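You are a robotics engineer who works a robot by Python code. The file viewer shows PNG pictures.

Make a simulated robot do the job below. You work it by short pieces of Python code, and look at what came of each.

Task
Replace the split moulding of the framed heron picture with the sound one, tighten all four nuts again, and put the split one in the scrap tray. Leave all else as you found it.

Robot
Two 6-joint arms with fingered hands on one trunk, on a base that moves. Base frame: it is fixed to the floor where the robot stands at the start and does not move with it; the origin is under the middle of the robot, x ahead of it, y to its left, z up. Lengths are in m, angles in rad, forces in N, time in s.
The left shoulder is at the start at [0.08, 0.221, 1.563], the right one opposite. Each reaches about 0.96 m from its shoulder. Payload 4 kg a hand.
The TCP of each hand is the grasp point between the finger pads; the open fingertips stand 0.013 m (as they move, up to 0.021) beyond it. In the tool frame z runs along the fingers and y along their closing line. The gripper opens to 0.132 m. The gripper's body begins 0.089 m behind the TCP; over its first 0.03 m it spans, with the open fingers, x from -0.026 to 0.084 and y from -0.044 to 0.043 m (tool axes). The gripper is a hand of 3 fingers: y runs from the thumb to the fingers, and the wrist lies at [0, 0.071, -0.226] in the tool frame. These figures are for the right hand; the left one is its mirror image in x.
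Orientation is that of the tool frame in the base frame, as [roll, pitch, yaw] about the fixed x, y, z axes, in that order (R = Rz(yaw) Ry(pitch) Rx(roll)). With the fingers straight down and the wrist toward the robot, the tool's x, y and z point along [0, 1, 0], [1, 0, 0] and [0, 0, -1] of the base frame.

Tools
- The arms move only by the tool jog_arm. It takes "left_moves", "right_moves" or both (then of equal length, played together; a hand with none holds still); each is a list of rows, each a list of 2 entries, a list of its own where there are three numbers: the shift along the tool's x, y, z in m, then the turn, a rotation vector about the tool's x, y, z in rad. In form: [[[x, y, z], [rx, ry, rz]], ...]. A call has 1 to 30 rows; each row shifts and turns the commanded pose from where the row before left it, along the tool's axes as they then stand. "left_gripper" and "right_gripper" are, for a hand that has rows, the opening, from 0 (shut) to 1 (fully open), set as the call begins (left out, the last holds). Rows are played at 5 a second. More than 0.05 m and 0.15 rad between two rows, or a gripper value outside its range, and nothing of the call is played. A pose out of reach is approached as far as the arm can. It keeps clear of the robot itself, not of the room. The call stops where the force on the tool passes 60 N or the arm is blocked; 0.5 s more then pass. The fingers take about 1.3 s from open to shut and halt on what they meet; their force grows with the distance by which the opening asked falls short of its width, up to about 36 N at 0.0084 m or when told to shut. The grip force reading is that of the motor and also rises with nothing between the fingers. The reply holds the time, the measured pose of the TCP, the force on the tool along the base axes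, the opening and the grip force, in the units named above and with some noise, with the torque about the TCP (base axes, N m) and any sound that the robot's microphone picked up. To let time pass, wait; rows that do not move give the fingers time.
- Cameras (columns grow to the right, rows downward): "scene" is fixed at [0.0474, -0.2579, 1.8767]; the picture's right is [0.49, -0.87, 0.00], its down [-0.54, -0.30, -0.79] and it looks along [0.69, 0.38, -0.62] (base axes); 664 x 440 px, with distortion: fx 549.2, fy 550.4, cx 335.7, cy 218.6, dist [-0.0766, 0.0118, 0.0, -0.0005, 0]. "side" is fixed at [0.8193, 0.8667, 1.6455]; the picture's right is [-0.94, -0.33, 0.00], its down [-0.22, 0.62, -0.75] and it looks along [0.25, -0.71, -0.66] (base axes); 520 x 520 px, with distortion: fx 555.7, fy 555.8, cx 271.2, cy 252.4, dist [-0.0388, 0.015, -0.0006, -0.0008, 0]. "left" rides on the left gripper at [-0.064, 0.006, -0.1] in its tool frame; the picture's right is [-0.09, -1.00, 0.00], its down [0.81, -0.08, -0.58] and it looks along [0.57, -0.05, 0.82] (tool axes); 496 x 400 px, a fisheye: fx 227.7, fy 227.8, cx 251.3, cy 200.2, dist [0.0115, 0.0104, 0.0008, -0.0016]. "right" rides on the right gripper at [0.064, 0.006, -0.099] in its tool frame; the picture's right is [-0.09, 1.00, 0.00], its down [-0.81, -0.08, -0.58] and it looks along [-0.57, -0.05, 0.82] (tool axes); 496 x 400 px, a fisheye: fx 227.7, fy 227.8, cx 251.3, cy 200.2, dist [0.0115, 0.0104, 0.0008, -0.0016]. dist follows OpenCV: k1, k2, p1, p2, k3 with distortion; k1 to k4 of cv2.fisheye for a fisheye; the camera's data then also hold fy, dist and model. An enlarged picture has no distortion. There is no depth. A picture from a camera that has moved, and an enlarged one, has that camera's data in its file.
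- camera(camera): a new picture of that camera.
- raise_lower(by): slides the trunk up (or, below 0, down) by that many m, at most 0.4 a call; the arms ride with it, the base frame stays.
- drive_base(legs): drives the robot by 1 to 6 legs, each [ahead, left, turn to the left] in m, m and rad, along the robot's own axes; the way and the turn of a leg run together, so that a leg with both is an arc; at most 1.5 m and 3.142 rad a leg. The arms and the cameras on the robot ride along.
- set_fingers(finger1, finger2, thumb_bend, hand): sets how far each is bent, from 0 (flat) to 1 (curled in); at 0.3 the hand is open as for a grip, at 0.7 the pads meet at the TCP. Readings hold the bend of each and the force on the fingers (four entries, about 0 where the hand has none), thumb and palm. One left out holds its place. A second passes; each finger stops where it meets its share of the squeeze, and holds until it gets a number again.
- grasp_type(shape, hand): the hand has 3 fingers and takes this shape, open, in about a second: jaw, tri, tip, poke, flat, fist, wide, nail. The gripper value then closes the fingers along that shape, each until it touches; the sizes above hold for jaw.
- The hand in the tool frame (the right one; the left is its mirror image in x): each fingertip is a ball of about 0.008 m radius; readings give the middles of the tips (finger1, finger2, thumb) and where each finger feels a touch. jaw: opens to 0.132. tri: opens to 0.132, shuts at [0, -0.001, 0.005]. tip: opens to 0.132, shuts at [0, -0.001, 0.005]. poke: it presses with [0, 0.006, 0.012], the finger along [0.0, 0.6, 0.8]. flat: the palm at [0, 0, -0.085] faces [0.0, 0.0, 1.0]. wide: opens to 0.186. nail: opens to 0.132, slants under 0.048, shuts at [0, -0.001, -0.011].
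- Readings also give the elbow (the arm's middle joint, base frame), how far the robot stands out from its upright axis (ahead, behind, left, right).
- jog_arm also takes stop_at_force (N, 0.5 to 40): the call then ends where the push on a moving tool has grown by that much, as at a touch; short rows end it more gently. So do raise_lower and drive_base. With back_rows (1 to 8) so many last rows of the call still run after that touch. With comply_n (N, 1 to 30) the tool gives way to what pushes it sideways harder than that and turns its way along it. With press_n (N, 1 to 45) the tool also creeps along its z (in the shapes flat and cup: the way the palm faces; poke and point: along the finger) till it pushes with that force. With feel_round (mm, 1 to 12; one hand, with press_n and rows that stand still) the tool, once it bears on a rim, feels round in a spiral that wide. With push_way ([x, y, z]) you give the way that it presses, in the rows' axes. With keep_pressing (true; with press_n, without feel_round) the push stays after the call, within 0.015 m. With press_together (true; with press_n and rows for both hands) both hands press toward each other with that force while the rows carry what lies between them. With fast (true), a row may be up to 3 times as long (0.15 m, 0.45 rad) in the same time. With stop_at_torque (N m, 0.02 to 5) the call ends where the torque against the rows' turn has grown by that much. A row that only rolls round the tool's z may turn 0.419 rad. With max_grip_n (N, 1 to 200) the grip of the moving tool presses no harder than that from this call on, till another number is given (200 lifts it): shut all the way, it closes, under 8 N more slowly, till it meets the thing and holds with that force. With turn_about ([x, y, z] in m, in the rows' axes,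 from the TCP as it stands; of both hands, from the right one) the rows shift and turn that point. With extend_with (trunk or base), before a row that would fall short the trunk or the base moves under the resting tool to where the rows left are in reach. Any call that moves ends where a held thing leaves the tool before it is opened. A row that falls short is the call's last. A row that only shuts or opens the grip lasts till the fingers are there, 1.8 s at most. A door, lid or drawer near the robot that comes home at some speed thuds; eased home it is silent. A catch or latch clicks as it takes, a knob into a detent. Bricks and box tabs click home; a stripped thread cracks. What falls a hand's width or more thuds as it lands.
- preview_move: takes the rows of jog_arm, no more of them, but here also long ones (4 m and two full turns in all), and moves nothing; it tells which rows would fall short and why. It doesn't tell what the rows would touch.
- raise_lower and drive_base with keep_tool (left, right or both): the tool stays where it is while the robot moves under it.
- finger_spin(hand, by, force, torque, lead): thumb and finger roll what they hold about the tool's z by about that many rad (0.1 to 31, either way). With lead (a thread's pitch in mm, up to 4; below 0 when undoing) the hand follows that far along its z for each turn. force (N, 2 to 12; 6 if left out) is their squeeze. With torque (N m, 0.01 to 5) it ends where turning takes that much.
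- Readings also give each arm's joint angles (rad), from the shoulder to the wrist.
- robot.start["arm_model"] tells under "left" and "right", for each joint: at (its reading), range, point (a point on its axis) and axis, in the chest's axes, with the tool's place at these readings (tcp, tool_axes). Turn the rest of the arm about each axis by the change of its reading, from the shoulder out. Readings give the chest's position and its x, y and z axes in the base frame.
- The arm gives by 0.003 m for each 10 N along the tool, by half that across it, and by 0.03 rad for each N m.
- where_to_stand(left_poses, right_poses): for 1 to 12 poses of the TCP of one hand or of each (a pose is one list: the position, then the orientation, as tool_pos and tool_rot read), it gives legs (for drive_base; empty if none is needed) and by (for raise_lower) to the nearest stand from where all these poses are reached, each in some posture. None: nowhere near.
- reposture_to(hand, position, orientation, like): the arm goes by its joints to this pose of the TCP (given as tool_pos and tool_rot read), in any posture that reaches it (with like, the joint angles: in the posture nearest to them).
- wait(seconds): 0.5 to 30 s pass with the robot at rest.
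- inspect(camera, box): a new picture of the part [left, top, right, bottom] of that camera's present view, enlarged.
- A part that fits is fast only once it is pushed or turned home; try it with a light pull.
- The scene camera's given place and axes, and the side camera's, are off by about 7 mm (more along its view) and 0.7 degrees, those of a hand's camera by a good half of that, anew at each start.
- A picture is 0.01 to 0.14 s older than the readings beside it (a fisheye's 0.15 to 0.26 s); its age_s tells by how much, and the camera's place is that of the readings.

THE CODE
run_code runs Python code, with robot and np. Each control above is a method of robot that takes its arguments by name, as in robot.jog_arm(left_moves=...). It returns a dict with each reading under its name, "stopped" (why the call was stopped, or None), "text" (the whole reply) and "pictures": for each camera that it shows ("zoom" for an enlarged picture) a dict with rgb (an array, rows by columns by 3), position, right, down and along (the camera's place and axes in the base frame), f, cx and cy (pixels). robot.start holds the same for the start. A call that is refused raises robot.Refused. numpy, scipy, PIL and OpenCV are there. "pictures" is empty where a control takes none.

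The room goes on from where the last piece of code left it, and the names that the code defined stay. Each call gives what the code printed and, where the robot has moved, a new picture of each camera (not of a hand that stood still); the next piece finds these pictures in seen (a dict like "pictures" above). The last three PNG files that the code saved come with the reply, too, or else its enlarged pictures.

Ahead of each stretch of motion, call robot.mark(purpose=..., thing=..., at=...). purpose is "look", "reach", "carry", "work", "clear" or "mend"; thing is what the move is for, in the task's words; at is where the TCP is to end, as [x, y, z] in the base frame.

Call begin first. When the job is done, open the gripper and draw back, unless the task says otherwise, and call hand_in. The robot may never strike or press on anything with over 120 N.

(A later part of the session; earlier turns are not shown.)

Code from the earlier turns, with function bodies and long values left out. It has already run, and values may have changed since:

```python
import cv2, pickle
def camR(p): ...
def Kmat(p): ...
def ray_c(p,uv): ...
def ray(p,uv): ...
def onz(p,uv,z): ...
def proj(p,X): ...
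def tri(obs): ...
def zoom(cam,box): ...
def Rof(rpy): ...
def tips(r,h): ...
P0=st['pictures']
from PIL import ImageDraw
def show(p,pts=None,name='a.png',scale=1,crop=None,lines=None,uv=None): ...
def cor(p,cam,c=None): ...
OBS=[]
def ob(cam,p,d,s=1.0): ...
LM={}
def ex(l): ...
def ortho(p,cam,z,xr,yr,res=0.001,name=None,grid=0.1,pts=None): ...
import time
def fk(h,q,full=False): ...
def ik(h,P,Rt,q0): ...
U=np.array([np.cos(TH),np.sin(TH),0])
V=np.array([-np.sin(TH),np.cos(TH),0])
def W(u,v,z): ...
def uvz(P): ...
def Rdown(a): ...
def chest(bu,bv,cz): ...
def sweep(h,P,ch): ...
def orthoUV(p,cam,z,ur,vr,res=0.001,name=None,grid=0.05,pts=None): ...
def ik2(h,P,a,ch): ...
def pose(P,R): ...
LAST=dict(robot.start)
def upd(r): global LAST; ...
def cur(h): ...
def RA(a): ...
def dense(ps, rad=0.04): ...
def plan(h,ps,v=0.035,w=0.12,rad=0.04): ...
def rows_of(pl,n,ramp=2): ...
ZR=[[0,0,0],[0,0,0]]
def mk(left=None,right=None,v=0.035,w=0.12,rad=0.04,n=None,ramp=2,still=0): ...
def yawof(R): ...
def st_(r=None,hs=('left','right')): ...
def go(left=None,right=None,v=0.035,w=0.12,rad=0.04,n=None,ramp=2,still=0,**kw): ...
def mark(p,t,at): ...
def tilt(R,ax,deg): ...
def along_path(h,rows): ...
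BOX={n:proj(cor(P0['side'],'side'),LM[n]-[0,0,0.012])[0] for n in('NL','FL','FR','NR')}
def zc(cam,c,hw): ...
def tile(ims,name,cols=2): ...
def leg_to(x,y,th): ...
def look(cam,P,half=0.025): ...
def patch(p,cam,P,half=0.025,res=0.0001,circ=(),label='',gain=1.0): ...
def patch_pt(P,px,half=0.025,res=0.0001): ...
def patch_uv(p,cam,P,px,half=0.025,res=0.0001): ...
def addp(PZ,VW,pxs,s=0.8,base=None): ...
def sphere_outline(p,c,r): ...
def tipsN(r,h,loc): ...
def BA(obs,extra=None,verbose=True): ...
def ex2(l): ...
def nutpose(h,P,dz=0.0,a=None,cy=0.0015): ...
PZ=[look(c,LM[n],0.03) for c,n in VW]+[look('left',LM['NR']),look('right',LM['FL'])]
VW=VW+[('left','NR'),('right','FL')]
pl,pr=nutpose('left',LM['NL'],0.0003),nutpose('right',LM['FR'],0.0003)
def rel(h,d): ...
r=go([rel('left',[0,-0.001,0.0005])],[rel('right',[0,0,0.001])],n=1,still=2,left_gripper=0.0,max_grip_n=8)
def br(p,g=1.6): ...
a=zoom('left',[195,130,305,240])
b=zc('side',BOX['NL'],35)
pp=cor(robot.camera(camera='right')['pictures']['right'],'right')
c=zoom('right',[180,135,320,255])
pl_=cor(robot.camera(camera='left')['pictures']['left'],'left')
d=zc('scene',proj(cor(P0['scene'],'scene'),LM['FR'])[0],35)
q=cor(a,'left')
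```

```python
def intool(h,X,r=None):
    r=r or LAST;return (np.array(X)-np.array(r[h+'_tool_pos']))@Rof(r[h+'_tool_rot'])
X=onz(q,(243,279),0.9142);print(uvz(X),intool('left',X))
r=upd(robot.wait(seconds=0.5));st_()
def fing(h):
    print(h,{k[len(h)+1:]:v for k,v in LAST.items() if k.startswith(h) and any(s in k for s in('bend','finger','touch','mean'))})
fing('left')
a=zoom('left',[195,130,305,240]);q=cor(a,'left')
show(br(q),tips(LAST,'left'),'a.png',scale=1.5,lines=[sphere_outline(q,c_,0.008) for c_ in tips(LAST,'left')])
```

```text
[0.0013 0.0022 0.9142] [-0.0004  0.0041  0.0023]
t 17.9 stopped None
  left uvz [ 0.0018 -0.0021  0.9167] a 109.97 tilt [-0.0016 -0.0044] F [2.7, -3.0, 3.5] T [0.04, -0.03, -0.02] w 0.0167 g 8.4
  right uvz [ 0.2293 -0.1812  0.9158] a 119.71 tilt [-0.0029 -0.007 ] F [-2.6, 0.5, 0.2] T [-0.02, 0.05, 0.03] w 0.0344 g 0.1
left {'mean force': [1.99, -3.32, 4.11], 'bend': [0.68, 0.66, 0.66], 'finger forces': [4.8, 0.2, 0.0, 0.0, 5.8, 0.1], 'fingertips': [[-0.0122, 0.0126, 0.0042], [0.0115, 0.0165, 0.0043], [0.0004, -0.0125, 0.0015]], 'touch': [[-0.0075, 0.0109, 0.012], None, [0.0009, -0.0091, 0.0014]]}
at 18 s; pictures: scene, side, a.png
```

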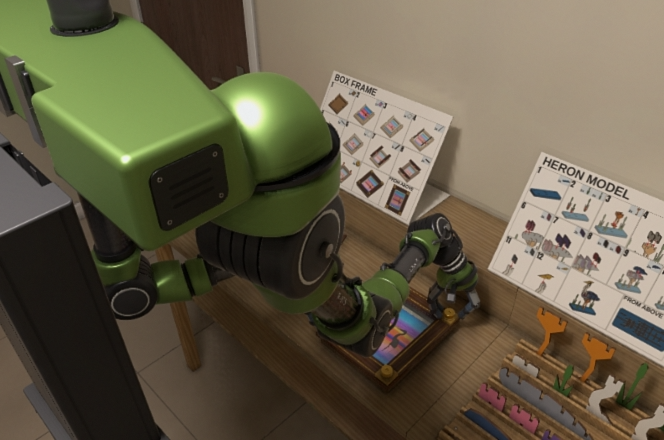

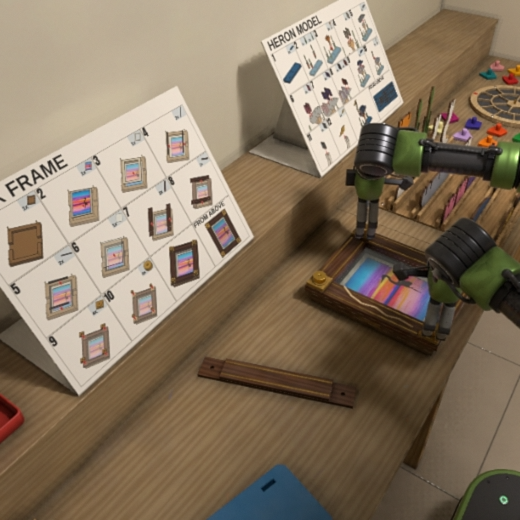

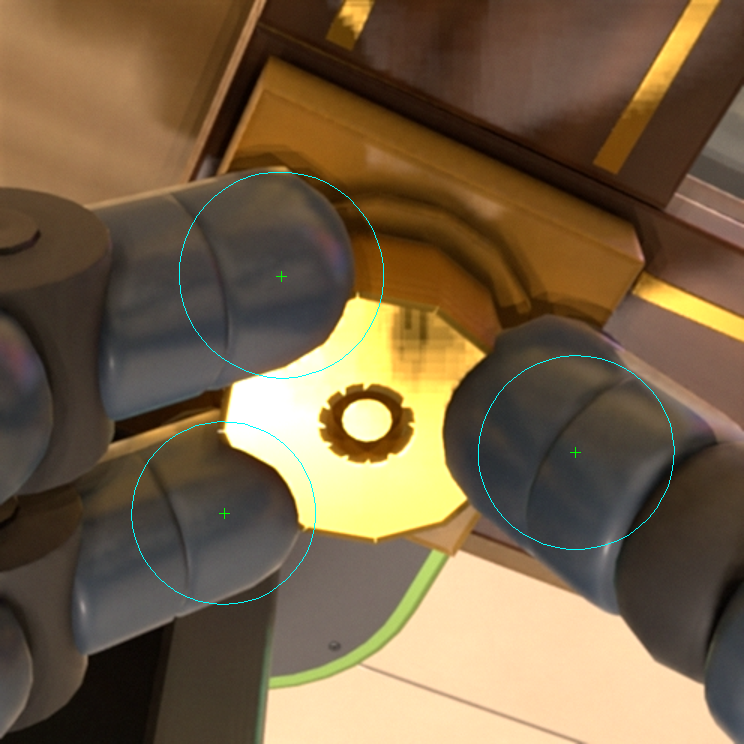

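```python
mark('work','nuts',cur('right')[0])
r=upd(robot.finger_spin(hand='right',by=-6.28,lead=-1.0));print(r['text'].split('clock')[0]);st_();fing('right')
print([l for l in r['text'].split('\n') if not l.startswith(('left_','right_','chest','trunk','stands','robot'))])
upd(robot.wait(seconds=0.5))
a=zoom('right',[180,135,320,255]);d=zc('scene',proj(cor(P0['scene'],'scene'),LM['FR'])[0],35)
tile([show(br(a,1.3),None,None),show(br(d),None,None),patch(a,'right',LM['FR'],circ=(0.0035,0.0125)),show(cor(zc('side',BOX['FL'],43),'side'),[LM['FL']],None)],'a.png')
```

```text
t 42.4 stopped the grip shut on nothing
  left uvz [ 0.0002 -0.0013  0.9161] a 110.09 tilt [-0.0004 -0.0018] F [0.0, -0.7, 7.5] T [0.11, -0.05, 0.03] w 0.0123 g 8.2
  right uvz [ 0.2283 -0.1804  0.9306] a 131.75 tilt [ 0.0003 -0.0019] F [-0.4, 0.4, -0.8] T [0.01, -0.03, -0.01] w 0.0 g 19.9
right {'mean force': [-0.04, 0.05, 0.16], 'bend': [0.74, 0.74, 0.7], 'finger forces': [0.0, 0.0, 0.0, 0.0, 0.0, 0.0], 'fingertips': [[0.0119, 0.0003, 0.0031], [-0.0117, -0.0025, 0.0017], [-0.0001, 0.0038, 0.0002]]}
['clock: 42.4', 'fingers rolled: -0.157', 'strokes: 1', 'stopped: the grip shut on nothing']
at 45 s; pictures: scene, right, left, side, a.png
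```

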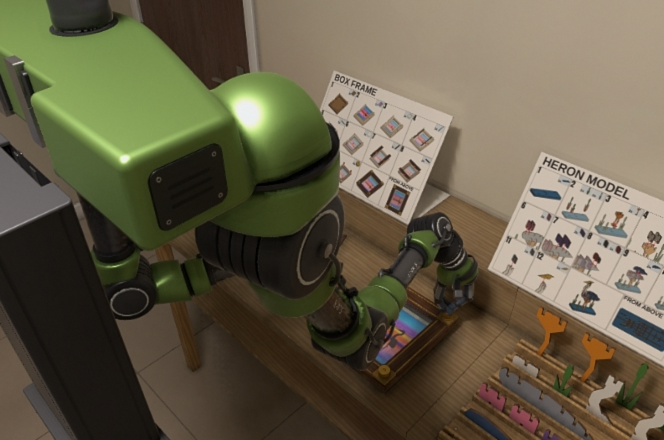

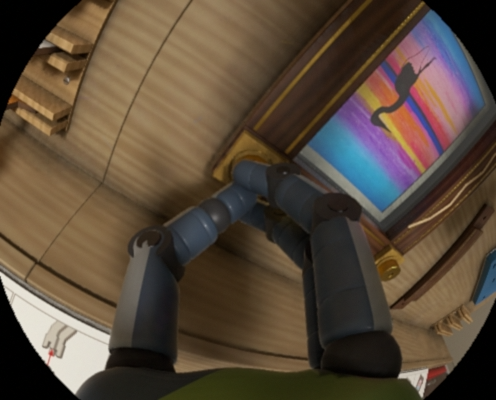

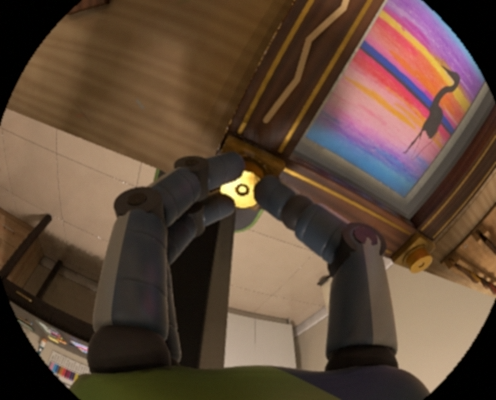

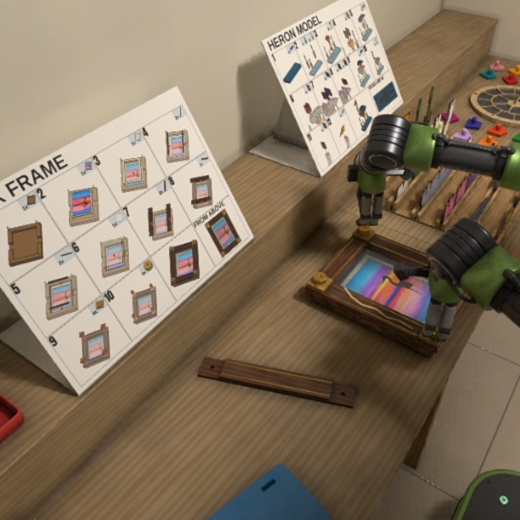

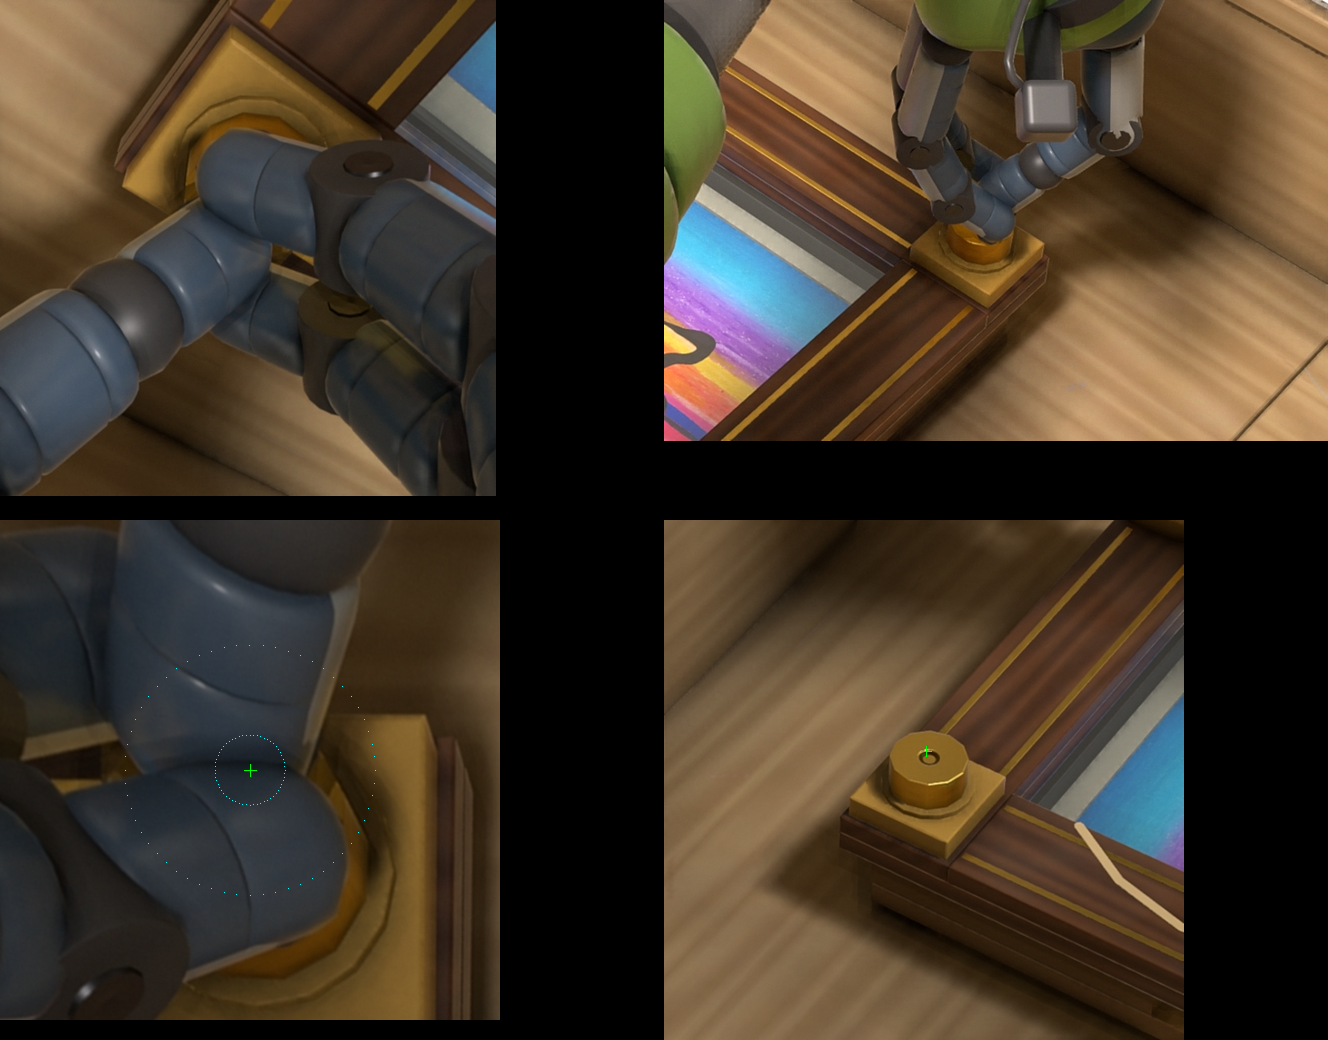

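```python
st_();fing('left')
a=zoom('left',[195,130,305,240]);q=cor(a,'left');b=zc('side',BOX['NL'],30)
qb=cor(b,'side')
tile([show(br(q,1.3),tips(LAST,'left'),None,scale=1.3,lines=[sphere_outline(q,c_,0.008) for c_ in tips(LAST,'left')]),show(br(qb),tips(LAST,'left'),None,scale=1.3,lines=[sphere_outline(qb,c_,0.008) for c_ in tips(LAST,'left')])],'a.png')
show(br(cor(zc('side',BOX['FR'],30),'side')),[LM['FR']],'b.png',scale=1.3)
```

```text
t 43.3 stopped None
  left uvz [ 0.0002 -0.0013  0.9161] a 110.09 tilt [-0.0004 -0.0018] F [-0.2, 0.0, 7.1] T [0.09, -0.07, 0.02] w 0.0123 g 7.9
  right uvz [ 0.2283 -0.1804  0.9306] a 131.75 tilt [ 0.0003 -0.0019] F [-0.1, 1.3, 0.4] T [0.0, 0.01, -0.03] w 0.0 g 8.5
left {'mean force': [0.52, 0.09, 6.33], 'bend': [0.66, 0.65, 0.68], 'finger forces': [12.6, 5.3, 0.1, 0.0, 6.5, 0.1], 'fingertips': [[-0.0124, 0.0142, 0.0051], [0.0124, 0.0171, 0.0054], [0.0007, -0.0077, 0.0021]], 'touch': [[-0.0088, 0.0128, 0.0116], [0.0081, 0.0154, 0.0122], [0.0003, -0.0053, 0.0025]]}
at 48 s; pictures: a.png, b.png
```

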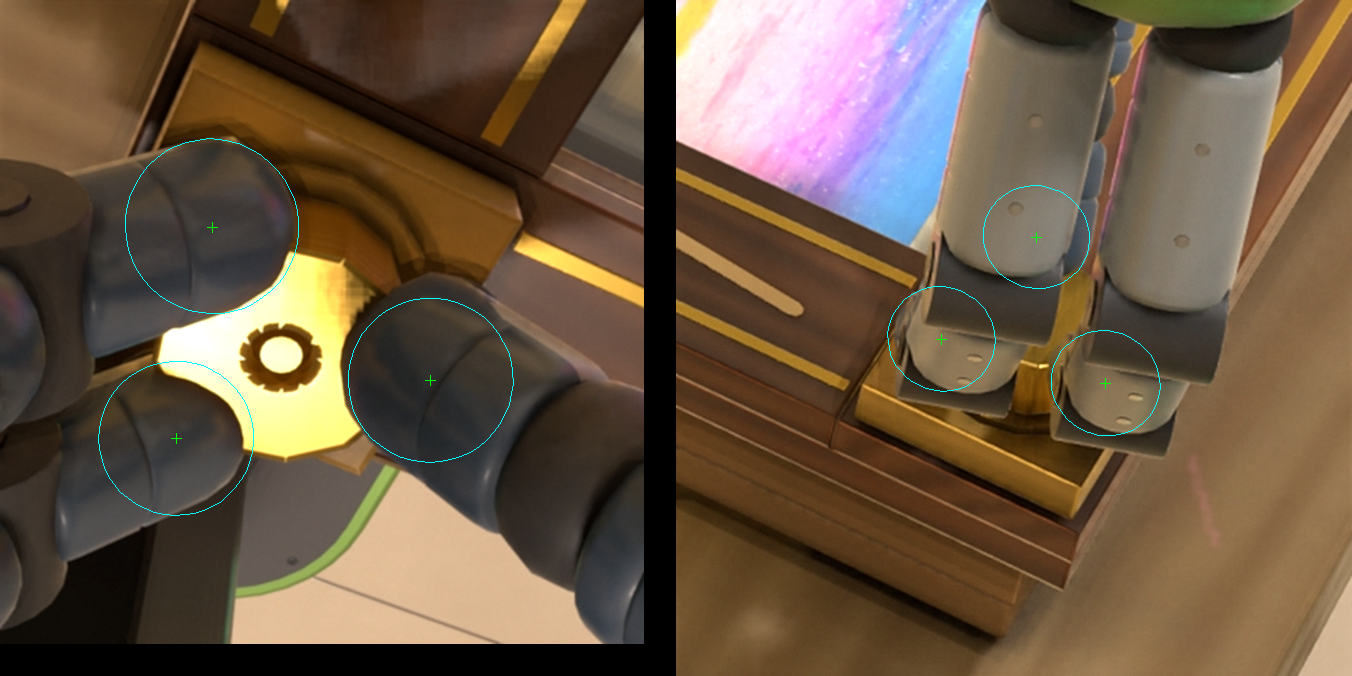

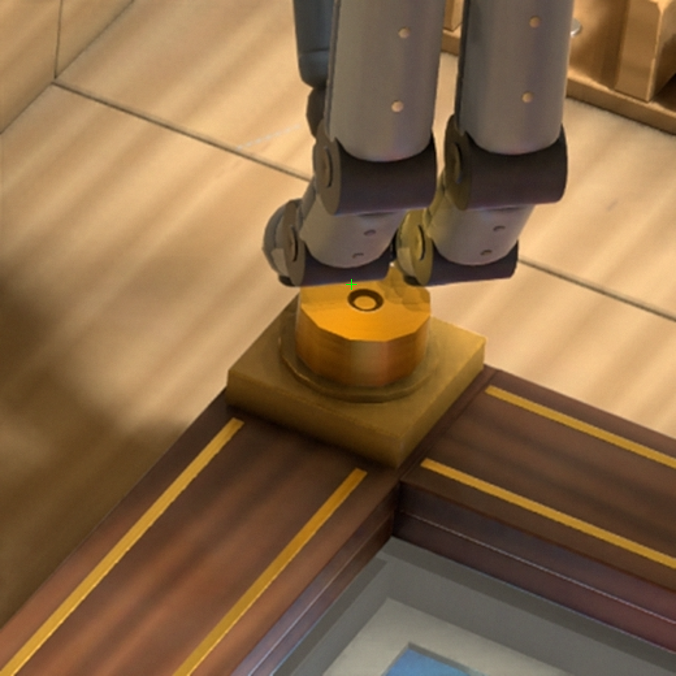

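```python
t0=time.time()
mark('mend','nuts',LM['FR']+[0,0,0.012])
r=go([rel('left',[0,0.002,0.0])],[(cur('right')[0],RA(105))],still=3,left_gripper=0.27,right_gripper=0.27)
print(time.time()-t0)
VW=[('left','NL'),('right','FR'),('left','NR'),('right','FL')]
PZ=[look(c,LM[n],0.03) for c,n in VW]
tile([patch(p,c,LM[n],circ=(0.0035,0.0125),label=c+' '+n) for p,(c,n) in zip(PZ,VW)],'a.png')
```

```text
t 52.7 stopped None
  left uvz [0.0007 0.0032 0.9136] a 109.97 tilt [-0.0032 -0.0029] F [-0.9, 2.7, -0.6] T [0.03, 0.01, -0.01] w 0.0365 g 0.0
  right uvz [ 0.2278 -0.1814  0.9299] a 105.27 tilt [0.0003 0.0028] F [-0.5, 0.0, -0.8] T [0.0, 0.01, -0.01] w 0.0354 g 0.1
12.35389518737793
at 53 s; pictures: scene, right, left, side, a.png
```

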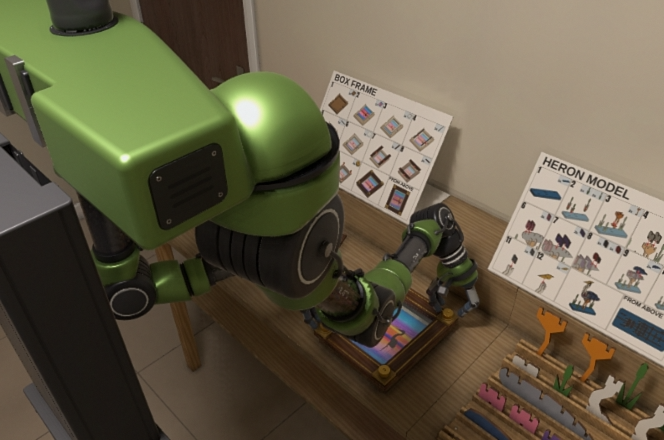

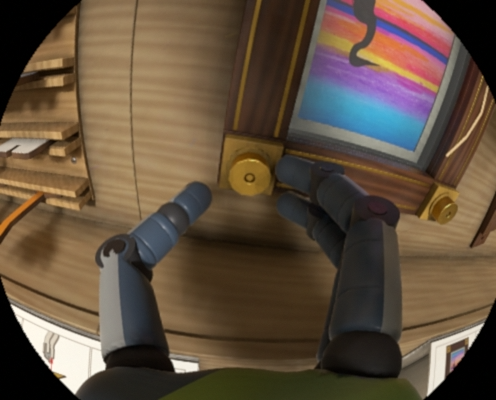

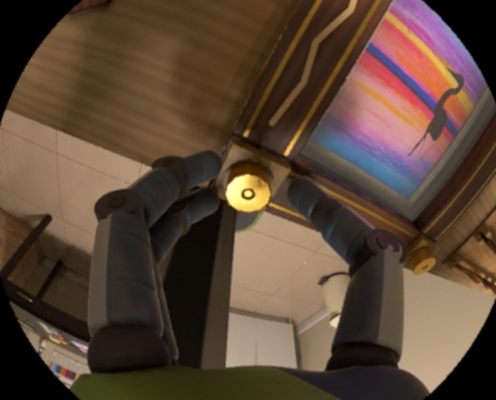

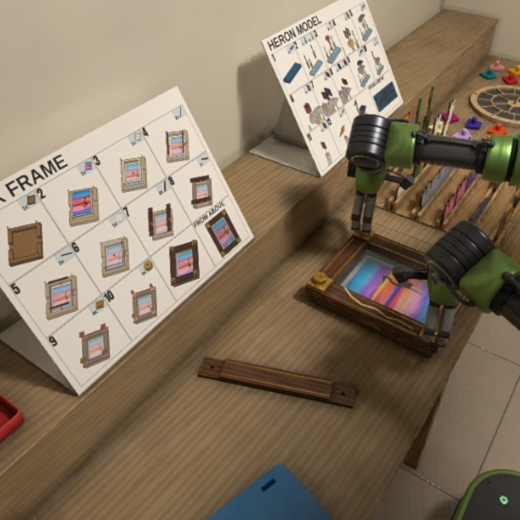

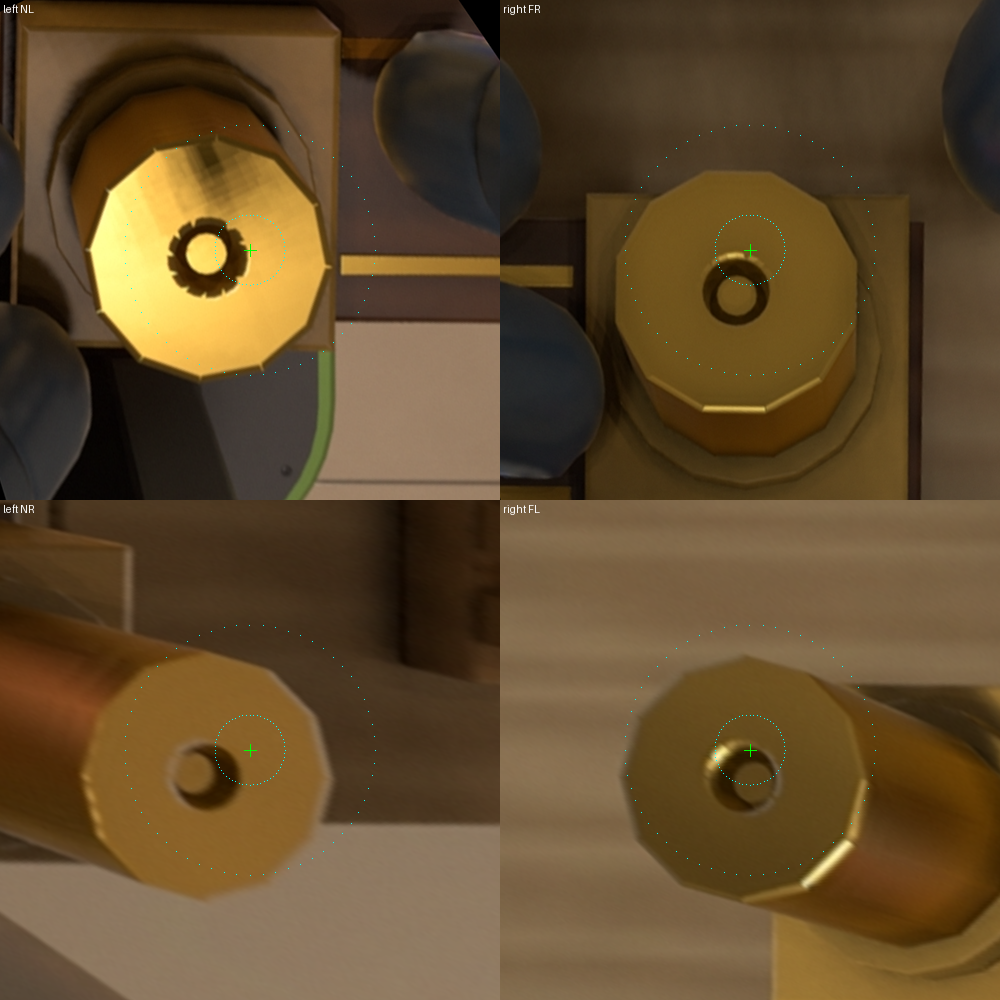

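```python
from scipy.ndimage import map_coordinates,gaussian_filter
from scipy.optimize import minimize
def ortho_arr(p,cam,P,half=0.025,res=0.0001):
    q=cor(p,cam);n=int(round(2*half/res));s=half-(np.arange(n))*res
    A,B=np.meshgrid(s,s,indexing='ij');X=np.array(P)+A.reshape(-1,1)*U+B.reshape(-1,1)*V
    uv=proj(q,X).reshape(n,n,2).astype(np.float32)
    return cv2.remap(np.ascontiguousarray(p['rgb']).astype(np.uint8),uv[...,0],uv[...,1],cv2.INTER_CUBIC).astype(float)
def gon(c,R,ph,m=7):
    pts=[];nr=[]
    for k in range(12):
        a0,a1=ph+k*np.pi/6,ph+(k+1)*np.pi/6;am=(a0+a1)/2
        for s in np.linspace(.12,.88,m):
            pts.append(c+R*((1-s)*np.array([np.cos(a0),-np.sin(a0)])+s*np.array([np.cos(a1),-np.sin(a1)])));nr.append([np.cos(am),-np.sin(am)])
    return np.array(pts),np.array(nr)
def find_nut(p,cam,P,search=70,draw=None):
    im=np.log(ortho_arr(p,cam,P)+12)
    out=None
    G={s:(np.stack([gaussian_filter(im[...,i],s,order=(0,1)) for i in range(3)],-1),np.stack([gaussian_filter(im[...,i],s,order=(1,0)) for i in range(3)],-1)) for s in(4,2)}
    def score(x,s):
        pts,nr=gon(x[:2],x[2],x[3]);gx,gy=G[s];co=[pts[:,1],pts[:,0]]
        v=sum((map_coordinates(gx[...,i],co,order=1)*nr[:,0]+map_coordinates(gy[...,i],co,order=1)*nr[:,1])**2 for i in range(3))**.5
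        return np.mean(np.sqrt(v+1e-5))
    gx,gy=G[4];acc=np.zeros((2*search+1,2*search+1))
    for a in np.arange(0,360,4):
        n=np.array([np.cos(np.radians(a)),np.sin(np.radians(a))]);e=np.sqrt(np.sqrt(((gx*n[0]+gy*n[1])**2).sum(-1)))
        for R_,wt in((120,1.),(35,.4)):
            x,y=int(round(250+R_*n[0])),int(round(250+R_*n[1]));acc+=wt*e[y-search:y+search+1,x-search:x+search+1]
    iy,ix=np.unravel_index(acc.argmax(),acc.shape);c=np.array([250+ix-search,250+iy-search],float)
    best=max((np.r_[c,R_,ph] for R_ in(119,122,125) for ph in np.radians(np.arange(0,30,3))),key=lambda x:score(x,2))
    sc=np.array([1,1,1,.02]);s=minimize(lambda z:-score(best+z*sc,2),np.zeros(4),method='Nelder-Mead',options=dict(initial_simplex=np.vstack([np.zeros(4),1.5*np.eye(4)]),xatol=.05,fatol=1e-6))
    x=best+s.x*sc
    if draw is not None:
        I=patch(p,cam,P);d=ImageDraw.Draw(I)
        for q_ in gon(x[:2],x[2],x[3],3)[0]: d.ellipse([q_[0]-1,q_[1]-1,q_[0]+1,q_[1]+1],fill=(255,0,0))
        draw.append(I)
    return patch_pt(P,x[:2]),x[2]*1e-4,np.degrees(x[3])%30,-s.fun
D=[];NUT={}
for p,(c,n) in zip(PZ,VW):
    t0=time.time();X,R_,ph,s=find_nut(p,c,LM[n],draw=D);NUT[n]=X;print(n,uvz(X),R_,ph,s,time.time()-t0)
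tile(D,'a.png')
def margins(h,P,As):
    c=np.array(LAST['chest position']);Rc=np.array(LAST['chest axes']).T;out={}
    for seq in([a for a in As if a>=110],[a for a in As if a<110][::-1]):
        q=np.array(LAST[h+'_joint angles'])
        for a in seq:
            q,e,m_=ik(h,Rc.T@(P-c),Rc.T@RA(a),q);out[a]='X' if e>1e-3 else round(float(m_),2)
    return dict(sorted(out.items()))
for h,n in(('left','NL'),('left','FL'),('right','FR'),('right','NR')):print(h,n,margins(h,NUT[n],list(range(0,200,15))))
```

```text
NL [-0.0009  0.0049  0.9142] 0.012131608533008653 26.688985341844674 0.4486726020348805 1.0738978385925293
FR [ 0.2243 -0.1784  0.9144] 0.01247662512675493 13.983451823812016 0.3965797684918716 0.9920763969421387
NR [-0.0038 -0.1742  0.9143] 0.012513212687493409 28.137251938241118 0.311899529641069 0.9235663414001465
FL [0.2261 0.0001 0.9142] 0.012327265943220514 29.661074272820944 0.32630437314150373 0.9236271381378174
left NL {0: -0.24, 15: -0.15, 30: -0.03, 45: 0.1, 60: 0.25, 75: 0.41, 90: 0.58, 105: 0.75, 120: 0.59, 135: 0.25, 150: -0.13, 165: -0.52, 180: -0.86, 195: -1.14}
left FL {0: 'X', 15: 'X', 30: 'X', 45: 'X', 60: 0.41, 75: 0.57, 90: 0.69, 105: 0.83, 120: 0.83, 135: 0.52, 150: 0.15, 165: -0.25, 180: -0.64, 195: -0.98}
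right FR {0: 'X', 15: 'X', 30: 'X', 45: 0.18, 60: 0.24, 75: 0.3, 90: 0.39, 105: 0.52, 120: 0.66, 135: 0.8, 150: 0.74, 165: 0.42, 180: 0.05, 195: -0.34}
right NR {0: -0.33, 15: -0.34, 30: -0.32, 45: -0.25, 60: -0.16, 75: -0.04, 90: 0.1, 105: 0.25, 120: 0.42, 135: 0.59, 150: 0.65, 165: 0.57, 180: 0.21, 195: -0.19}
at 53 s; pictures: a.png
```

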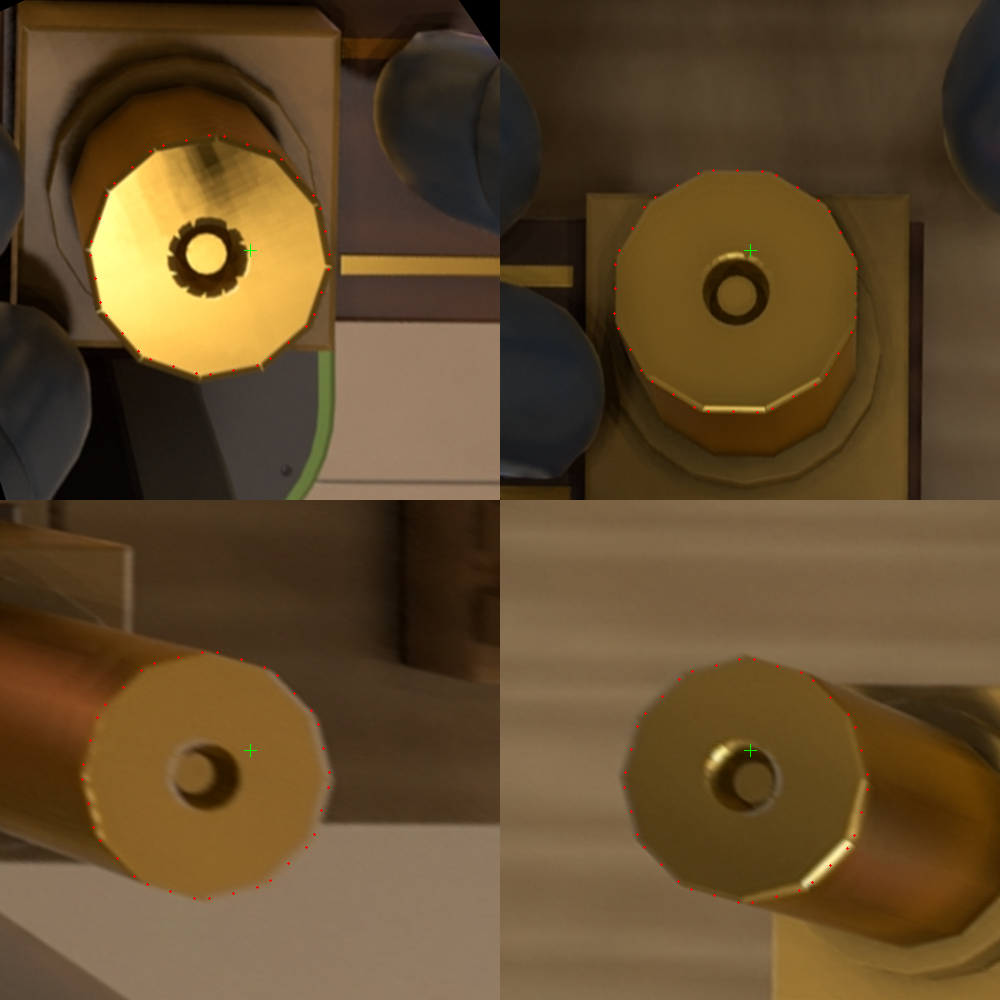

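```python
def nutsee(h,P,draw=None,search=70):
    p=look(h,P,0.03);X,R_,ph,s=find_nut(p,h,P,search,draw);return X,R_,ph,s
G=lambda w:float(np.clip(w/0.132,0,1))
P=NUT['FR']*[1,1,0]+[0,0,0.9158]
mark('reach','nuts',P)
r=go(right=[(P+[0,0,0.008],RA(80)),(P,RA(60))],w=0.14,still=2,right_gripper=G(0.032));fing('right')
D=[];X,R_,ph,s=nutsee('right',NUT['FR'],D);print(uvz(X),R_,ph,intool('right',X))
mark('work','nuts',P)
r=upd(robot.jog_arm(right_moves=[ZR],right_gripper=G(0.014)));st_(hs=['right']);fing('right')
D.append(show(br(zoom('right',[195,135,305,245]),1.3),None,None))
tile(D,'a.png')
```

```text
t 54.9 stopped None
  right uvz [ 0.2241 -0.1773  0.9158] a 59.83 tilt [-0.0007 -0.0072] F [0.0, 0.9, 0.8] T [0.01, -0.02, 0.03] w 0.0319 g 0.1
right {'mean force': [-0.18, -0.15, -0.32], 'bend': [0.6, 0.61, 0.6], 'finger forces': [0.0, 0.1, 0.1, 0.0, 0.0, 0.0], 'fingertips': [[0.0119, 0.0244, 0.0052], [-0.012, 0.0237, 0.0057], [0.0003, -0.0252, 0.0049]]}
[ 0.2244 -0.1767  0.9144] 0.012545691589112156 14.00236476529961 [0.     0.0007 0.0014]
t 56.3 stopped None
  right uvz [ 0.2268 -0.1761  0.9221] a 59.88 tilt [-0.001  -0.0117] F [-3.0, 0.4, 26.3] T [-0.15, 0.04, -0.08] w 0.0168 g 2.4
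right {'mean force': [-1.67, -0.1, 5.75], 'bend': [0.69, 0.68, 0.66], 'finger forces': [0.0, 0.0, 0.0, 0.0, 0.0, 0.0], 'fingertips': [[0.0122, 0.0111, 0.0022], [-0.0118, 0.0138, 0.0028], [0.0, -0.0126, 0.0019]]}
at 57 s; pictures: scene, right, side, a.png
```

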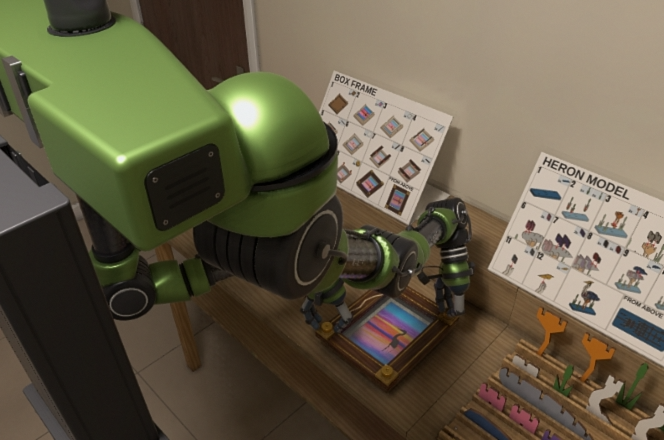

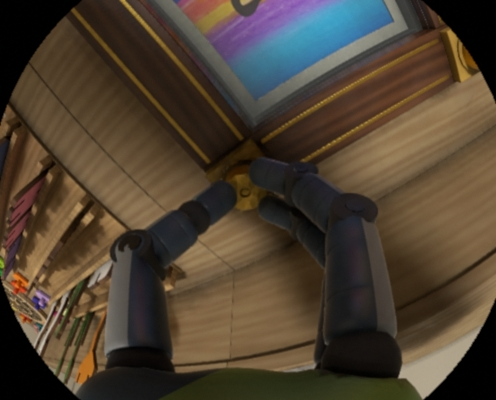

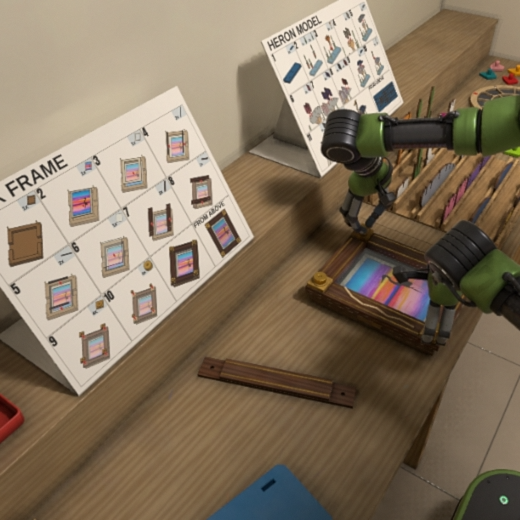

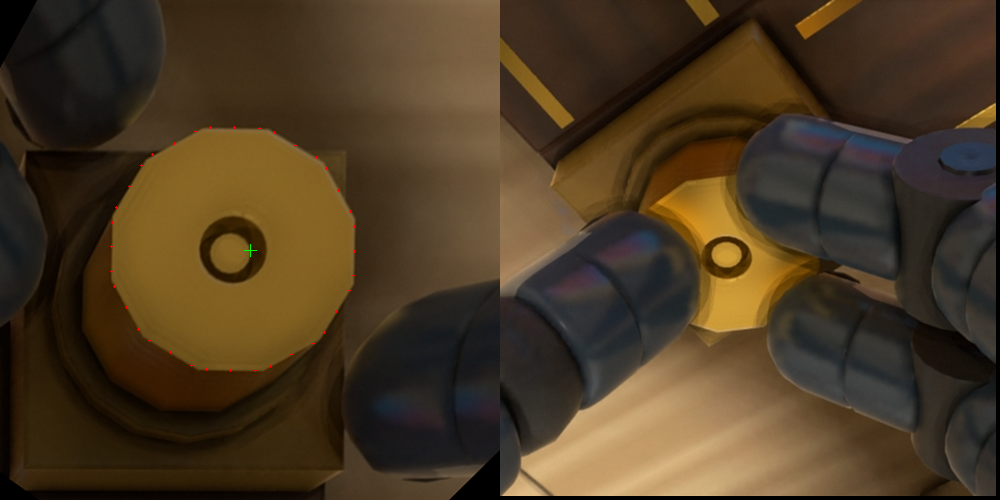

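```python
for i in range(3):
    r=upd(robot.wait(seconds=0.5));st_(hs=['right']);fing('right')
print([l for l in r['text'].split('\n') if not l.startswith(('left_','right_','chest','trunk','stands','robot'))])
a=zoom('right',[195,135,305,245]);q=cor(a,'right');qb=cor(zc('side',BOX['FR'],30),'side');qc=cor(zc('scene',proj(cor(P0['scene'],'scene'),LM['FR'])[0],30),'scene')
tile([show(br(x),tips(LAST,'right'),None,lines=[sphere_outline(x,c_,0.008) for c_ in tips(LAST,'right')]) for x in(q,qb,qc)],'a.png')
```

```text
t 57.4 stopped None
  right uvz [ 0.2252 -0.177   0.923 ] a 59.88 tilt [ 0.0005 -0.0091] F [-2.3, -0.2, 14.4] T [-0.07, 0.06, 0.0] w 0.0147 g 2.4
right {'mean force': [-1.63, 0.12, 14.9], 'bend': [0.69, 0.67, 0.66], 'finger forces': [1.2, 1.6, 0.1, 0.0, 11.9, 0.0], 'fingertips': [[0.0116, 0.0107, 0.0037], [-0.0125, 0.0141, 0.0055], [0.0009, -0.0116, 0.0011]], 'touch': [[0.0065, 0.0092, 0.0086], [-0.0097, 0.0103, 0.0096], [0.0001, -0.0105, 0.0084]]}
t 57.9 stopped None
  right uvz [ 0.2254 -0.1768  0.9232] a 59.88 tilt [ 0.0005 -0.0091] F [-1.4, 0.1, 14.1] T [-0.1, 0.07, 0.03] w 0.0138 g 0.8
right {'mean force': [-1.46, 0.15, 14.24], 'bend': [0.68, 0.66, 0.67], 'finger forces': [0.7, 0.9, 0.0, 0.1, 12.8, 0.1], 'fingertips': [[0.0116, 0.0113, 0.0053], [-0.0125, 0.0141, 0.0055], [0.0003, -0.0112, 0.0018]], 'touch': [[0.0066, 0.0082, 0.0077], [-0.0098, 0.01, 0.0074], [-0.0001, -0.01, 0.0079]]}
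t 58.4 stopped None
  right uvz [ 0.2254 -0.1768  0.9231] a 59.88 tilt [ 0.0005 -0.0091] F [-1.5, -0.6, 14.5] T [-0.07, 0.1, -0.01] w 0.0139 g 0.7
right {'mean force': [-0.99, 0.43, 14.01], 'bend': [0.68, 0.66, 0.66], 'finger forces': [0.5, 0.6, 0.1, 0.1, 13.0, 0.0], 'fingertips': [[0.0116, 0.0113, 0.0053], [-0.0115, 0.0154, 0.0049], [-0.0002, -0.0109, 0.001]], 'touch': [[0.0072, 0.0089, 0.0084], [-0.0103, 0.0113, 0.0076], [-0.0002, -0.01, 0.0081]]}
['clock: 58.4']
at 58 s; pictures: scene, side, a.png
```

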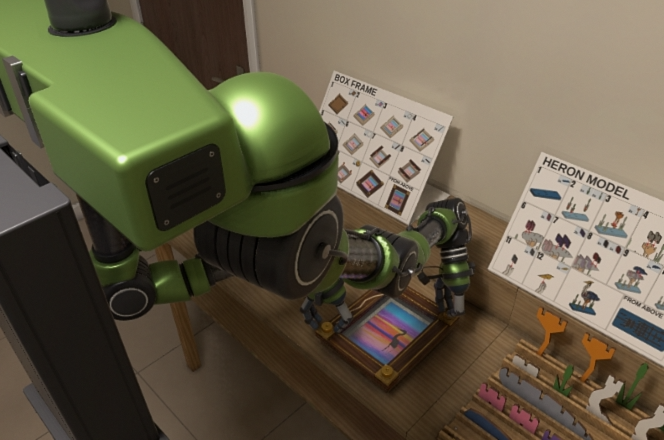

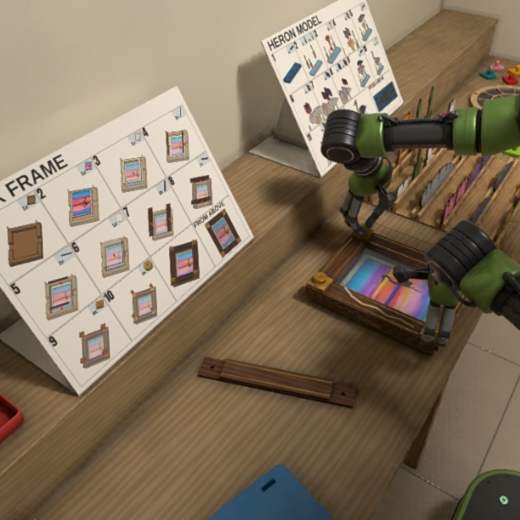

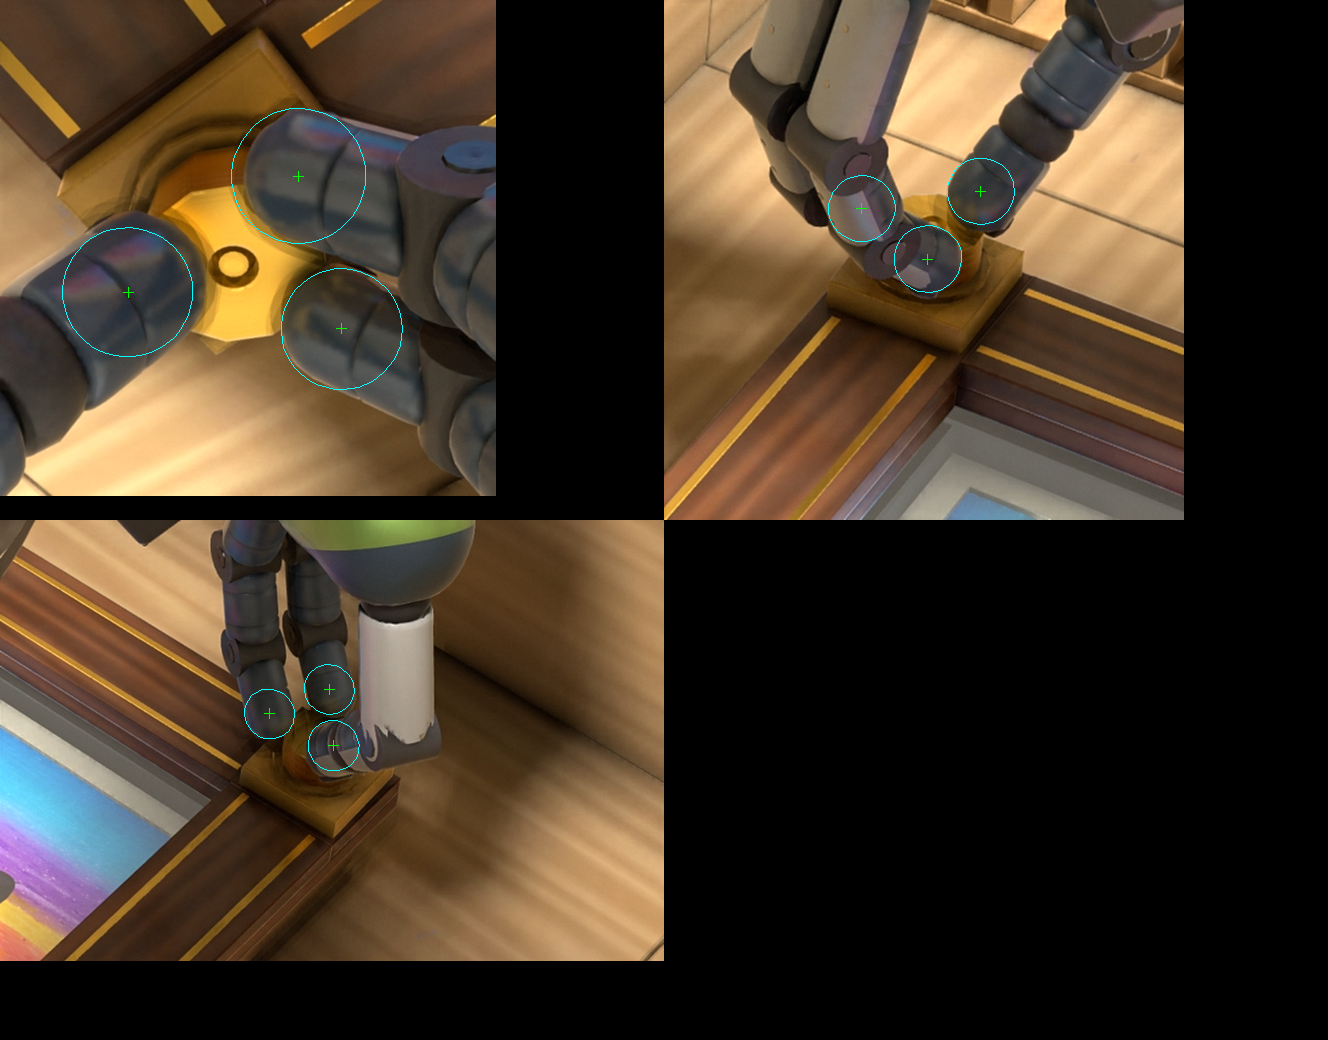

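```python
mark('mend','nuts',P)
r=upd(robot.jog_arm(right_moves=[ZR,ZR],right_gripper=G(0.032)));st_(hs=['right']);fing('right')
D=[];X,R_,ph,s=nutsee('right',NUT['FR'],D);print(uvz(X),R_,ph,intool('right',X))
mark('work','nuts',P)
for w in(0.0225,0.019):
    r=upd(robot.jog_arm(right_moves=[ZR,ZR,ZR],right_gripper=G(w)));st_(hs=['right']);fing('right')
    q=cor(zoom('right',[195,135,305,245]),'right');D.append(show(br(q,1.5),tips(LAST,'right'),None,lines=[sphere_outline(q,c_,0.008) for c_ in tips(LAST,'right')]))
    if abs(r['right_mean force'][2])>3: break
D.append(show(br(zc('side',BOX['FR'],30)),None,None))
tile(D,'a.png')
```

```text
t 61.1 stopped None
  right uvz [ 0.2272 -0.1755  0.9238] a 60.00 tilt [-0.0014 -0.0045] F [-0.5, 0.5, 0.0] T [0.01, 0.01, 0.01] w 0.0332 g 0.2
right {'mean force': [0.03, -0.27, 0.48], 'bend': [0.61, 0.6, 0.6], 'finger forces': [0.0, 0.0, 0.1, 0.1, 0.0, 0.0], 'fingertips': [[0.0123, 0.0236, 0.0053], [-0.0123, 0.0243, 0.0043], [0.0002, -0.025, 0.004]]}
[ 0.2293 -0.176   0.9144] 0.012500410061569926 19.320605779211387 [-0.002   0.0006  0.0094]
t 62.3 stopped None
  right uvz [ 0.2272 -0.1756  0.9238] a 60.00 tilt [-0.0014 -0.0045] F [-0.7, 1.1, -0.6] T [-0.01, 0.02, -0.01] w 0.0229 g 0.0
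right {'mean force': [-0.28, 0.06, -0.15], 'bend': [0.63, 0.64, 0.63], 'finger forces': [0.1, 0.1, 0.1, 0.0, 0.0, 0.0], 'fingertips': [[0.0121, 0.0191, 0.0047], [-0.0124, 0.0193, 0.0051], [-0.0006, -0.02, 0.0036]]}
t 63.5 stopped None
  right uvz [ 0.2273 -0.1754  0.9238] a 59.94 tilt [-0.0042 -0.0052] F [0.1, 0.0, -0.8] T [-0.03, -0.01, 0.0] w 0.0191 g 0.1
right {'mean force': [-0.1, -0.36, 0.41], 'bend': [0.65, 0.65, 0.64], 'finger forces': [0.1, 0.1, 0.1, 0.0, 0.1, 0.0], 'fingertips': [[0.0117, 0.0164, 0.0049], [-0.0126, 0.0162, 0.0057], [-0.0006, -0.02, 0.0036]]}
at 64 s; pictures: scene, right, side, a.png
```

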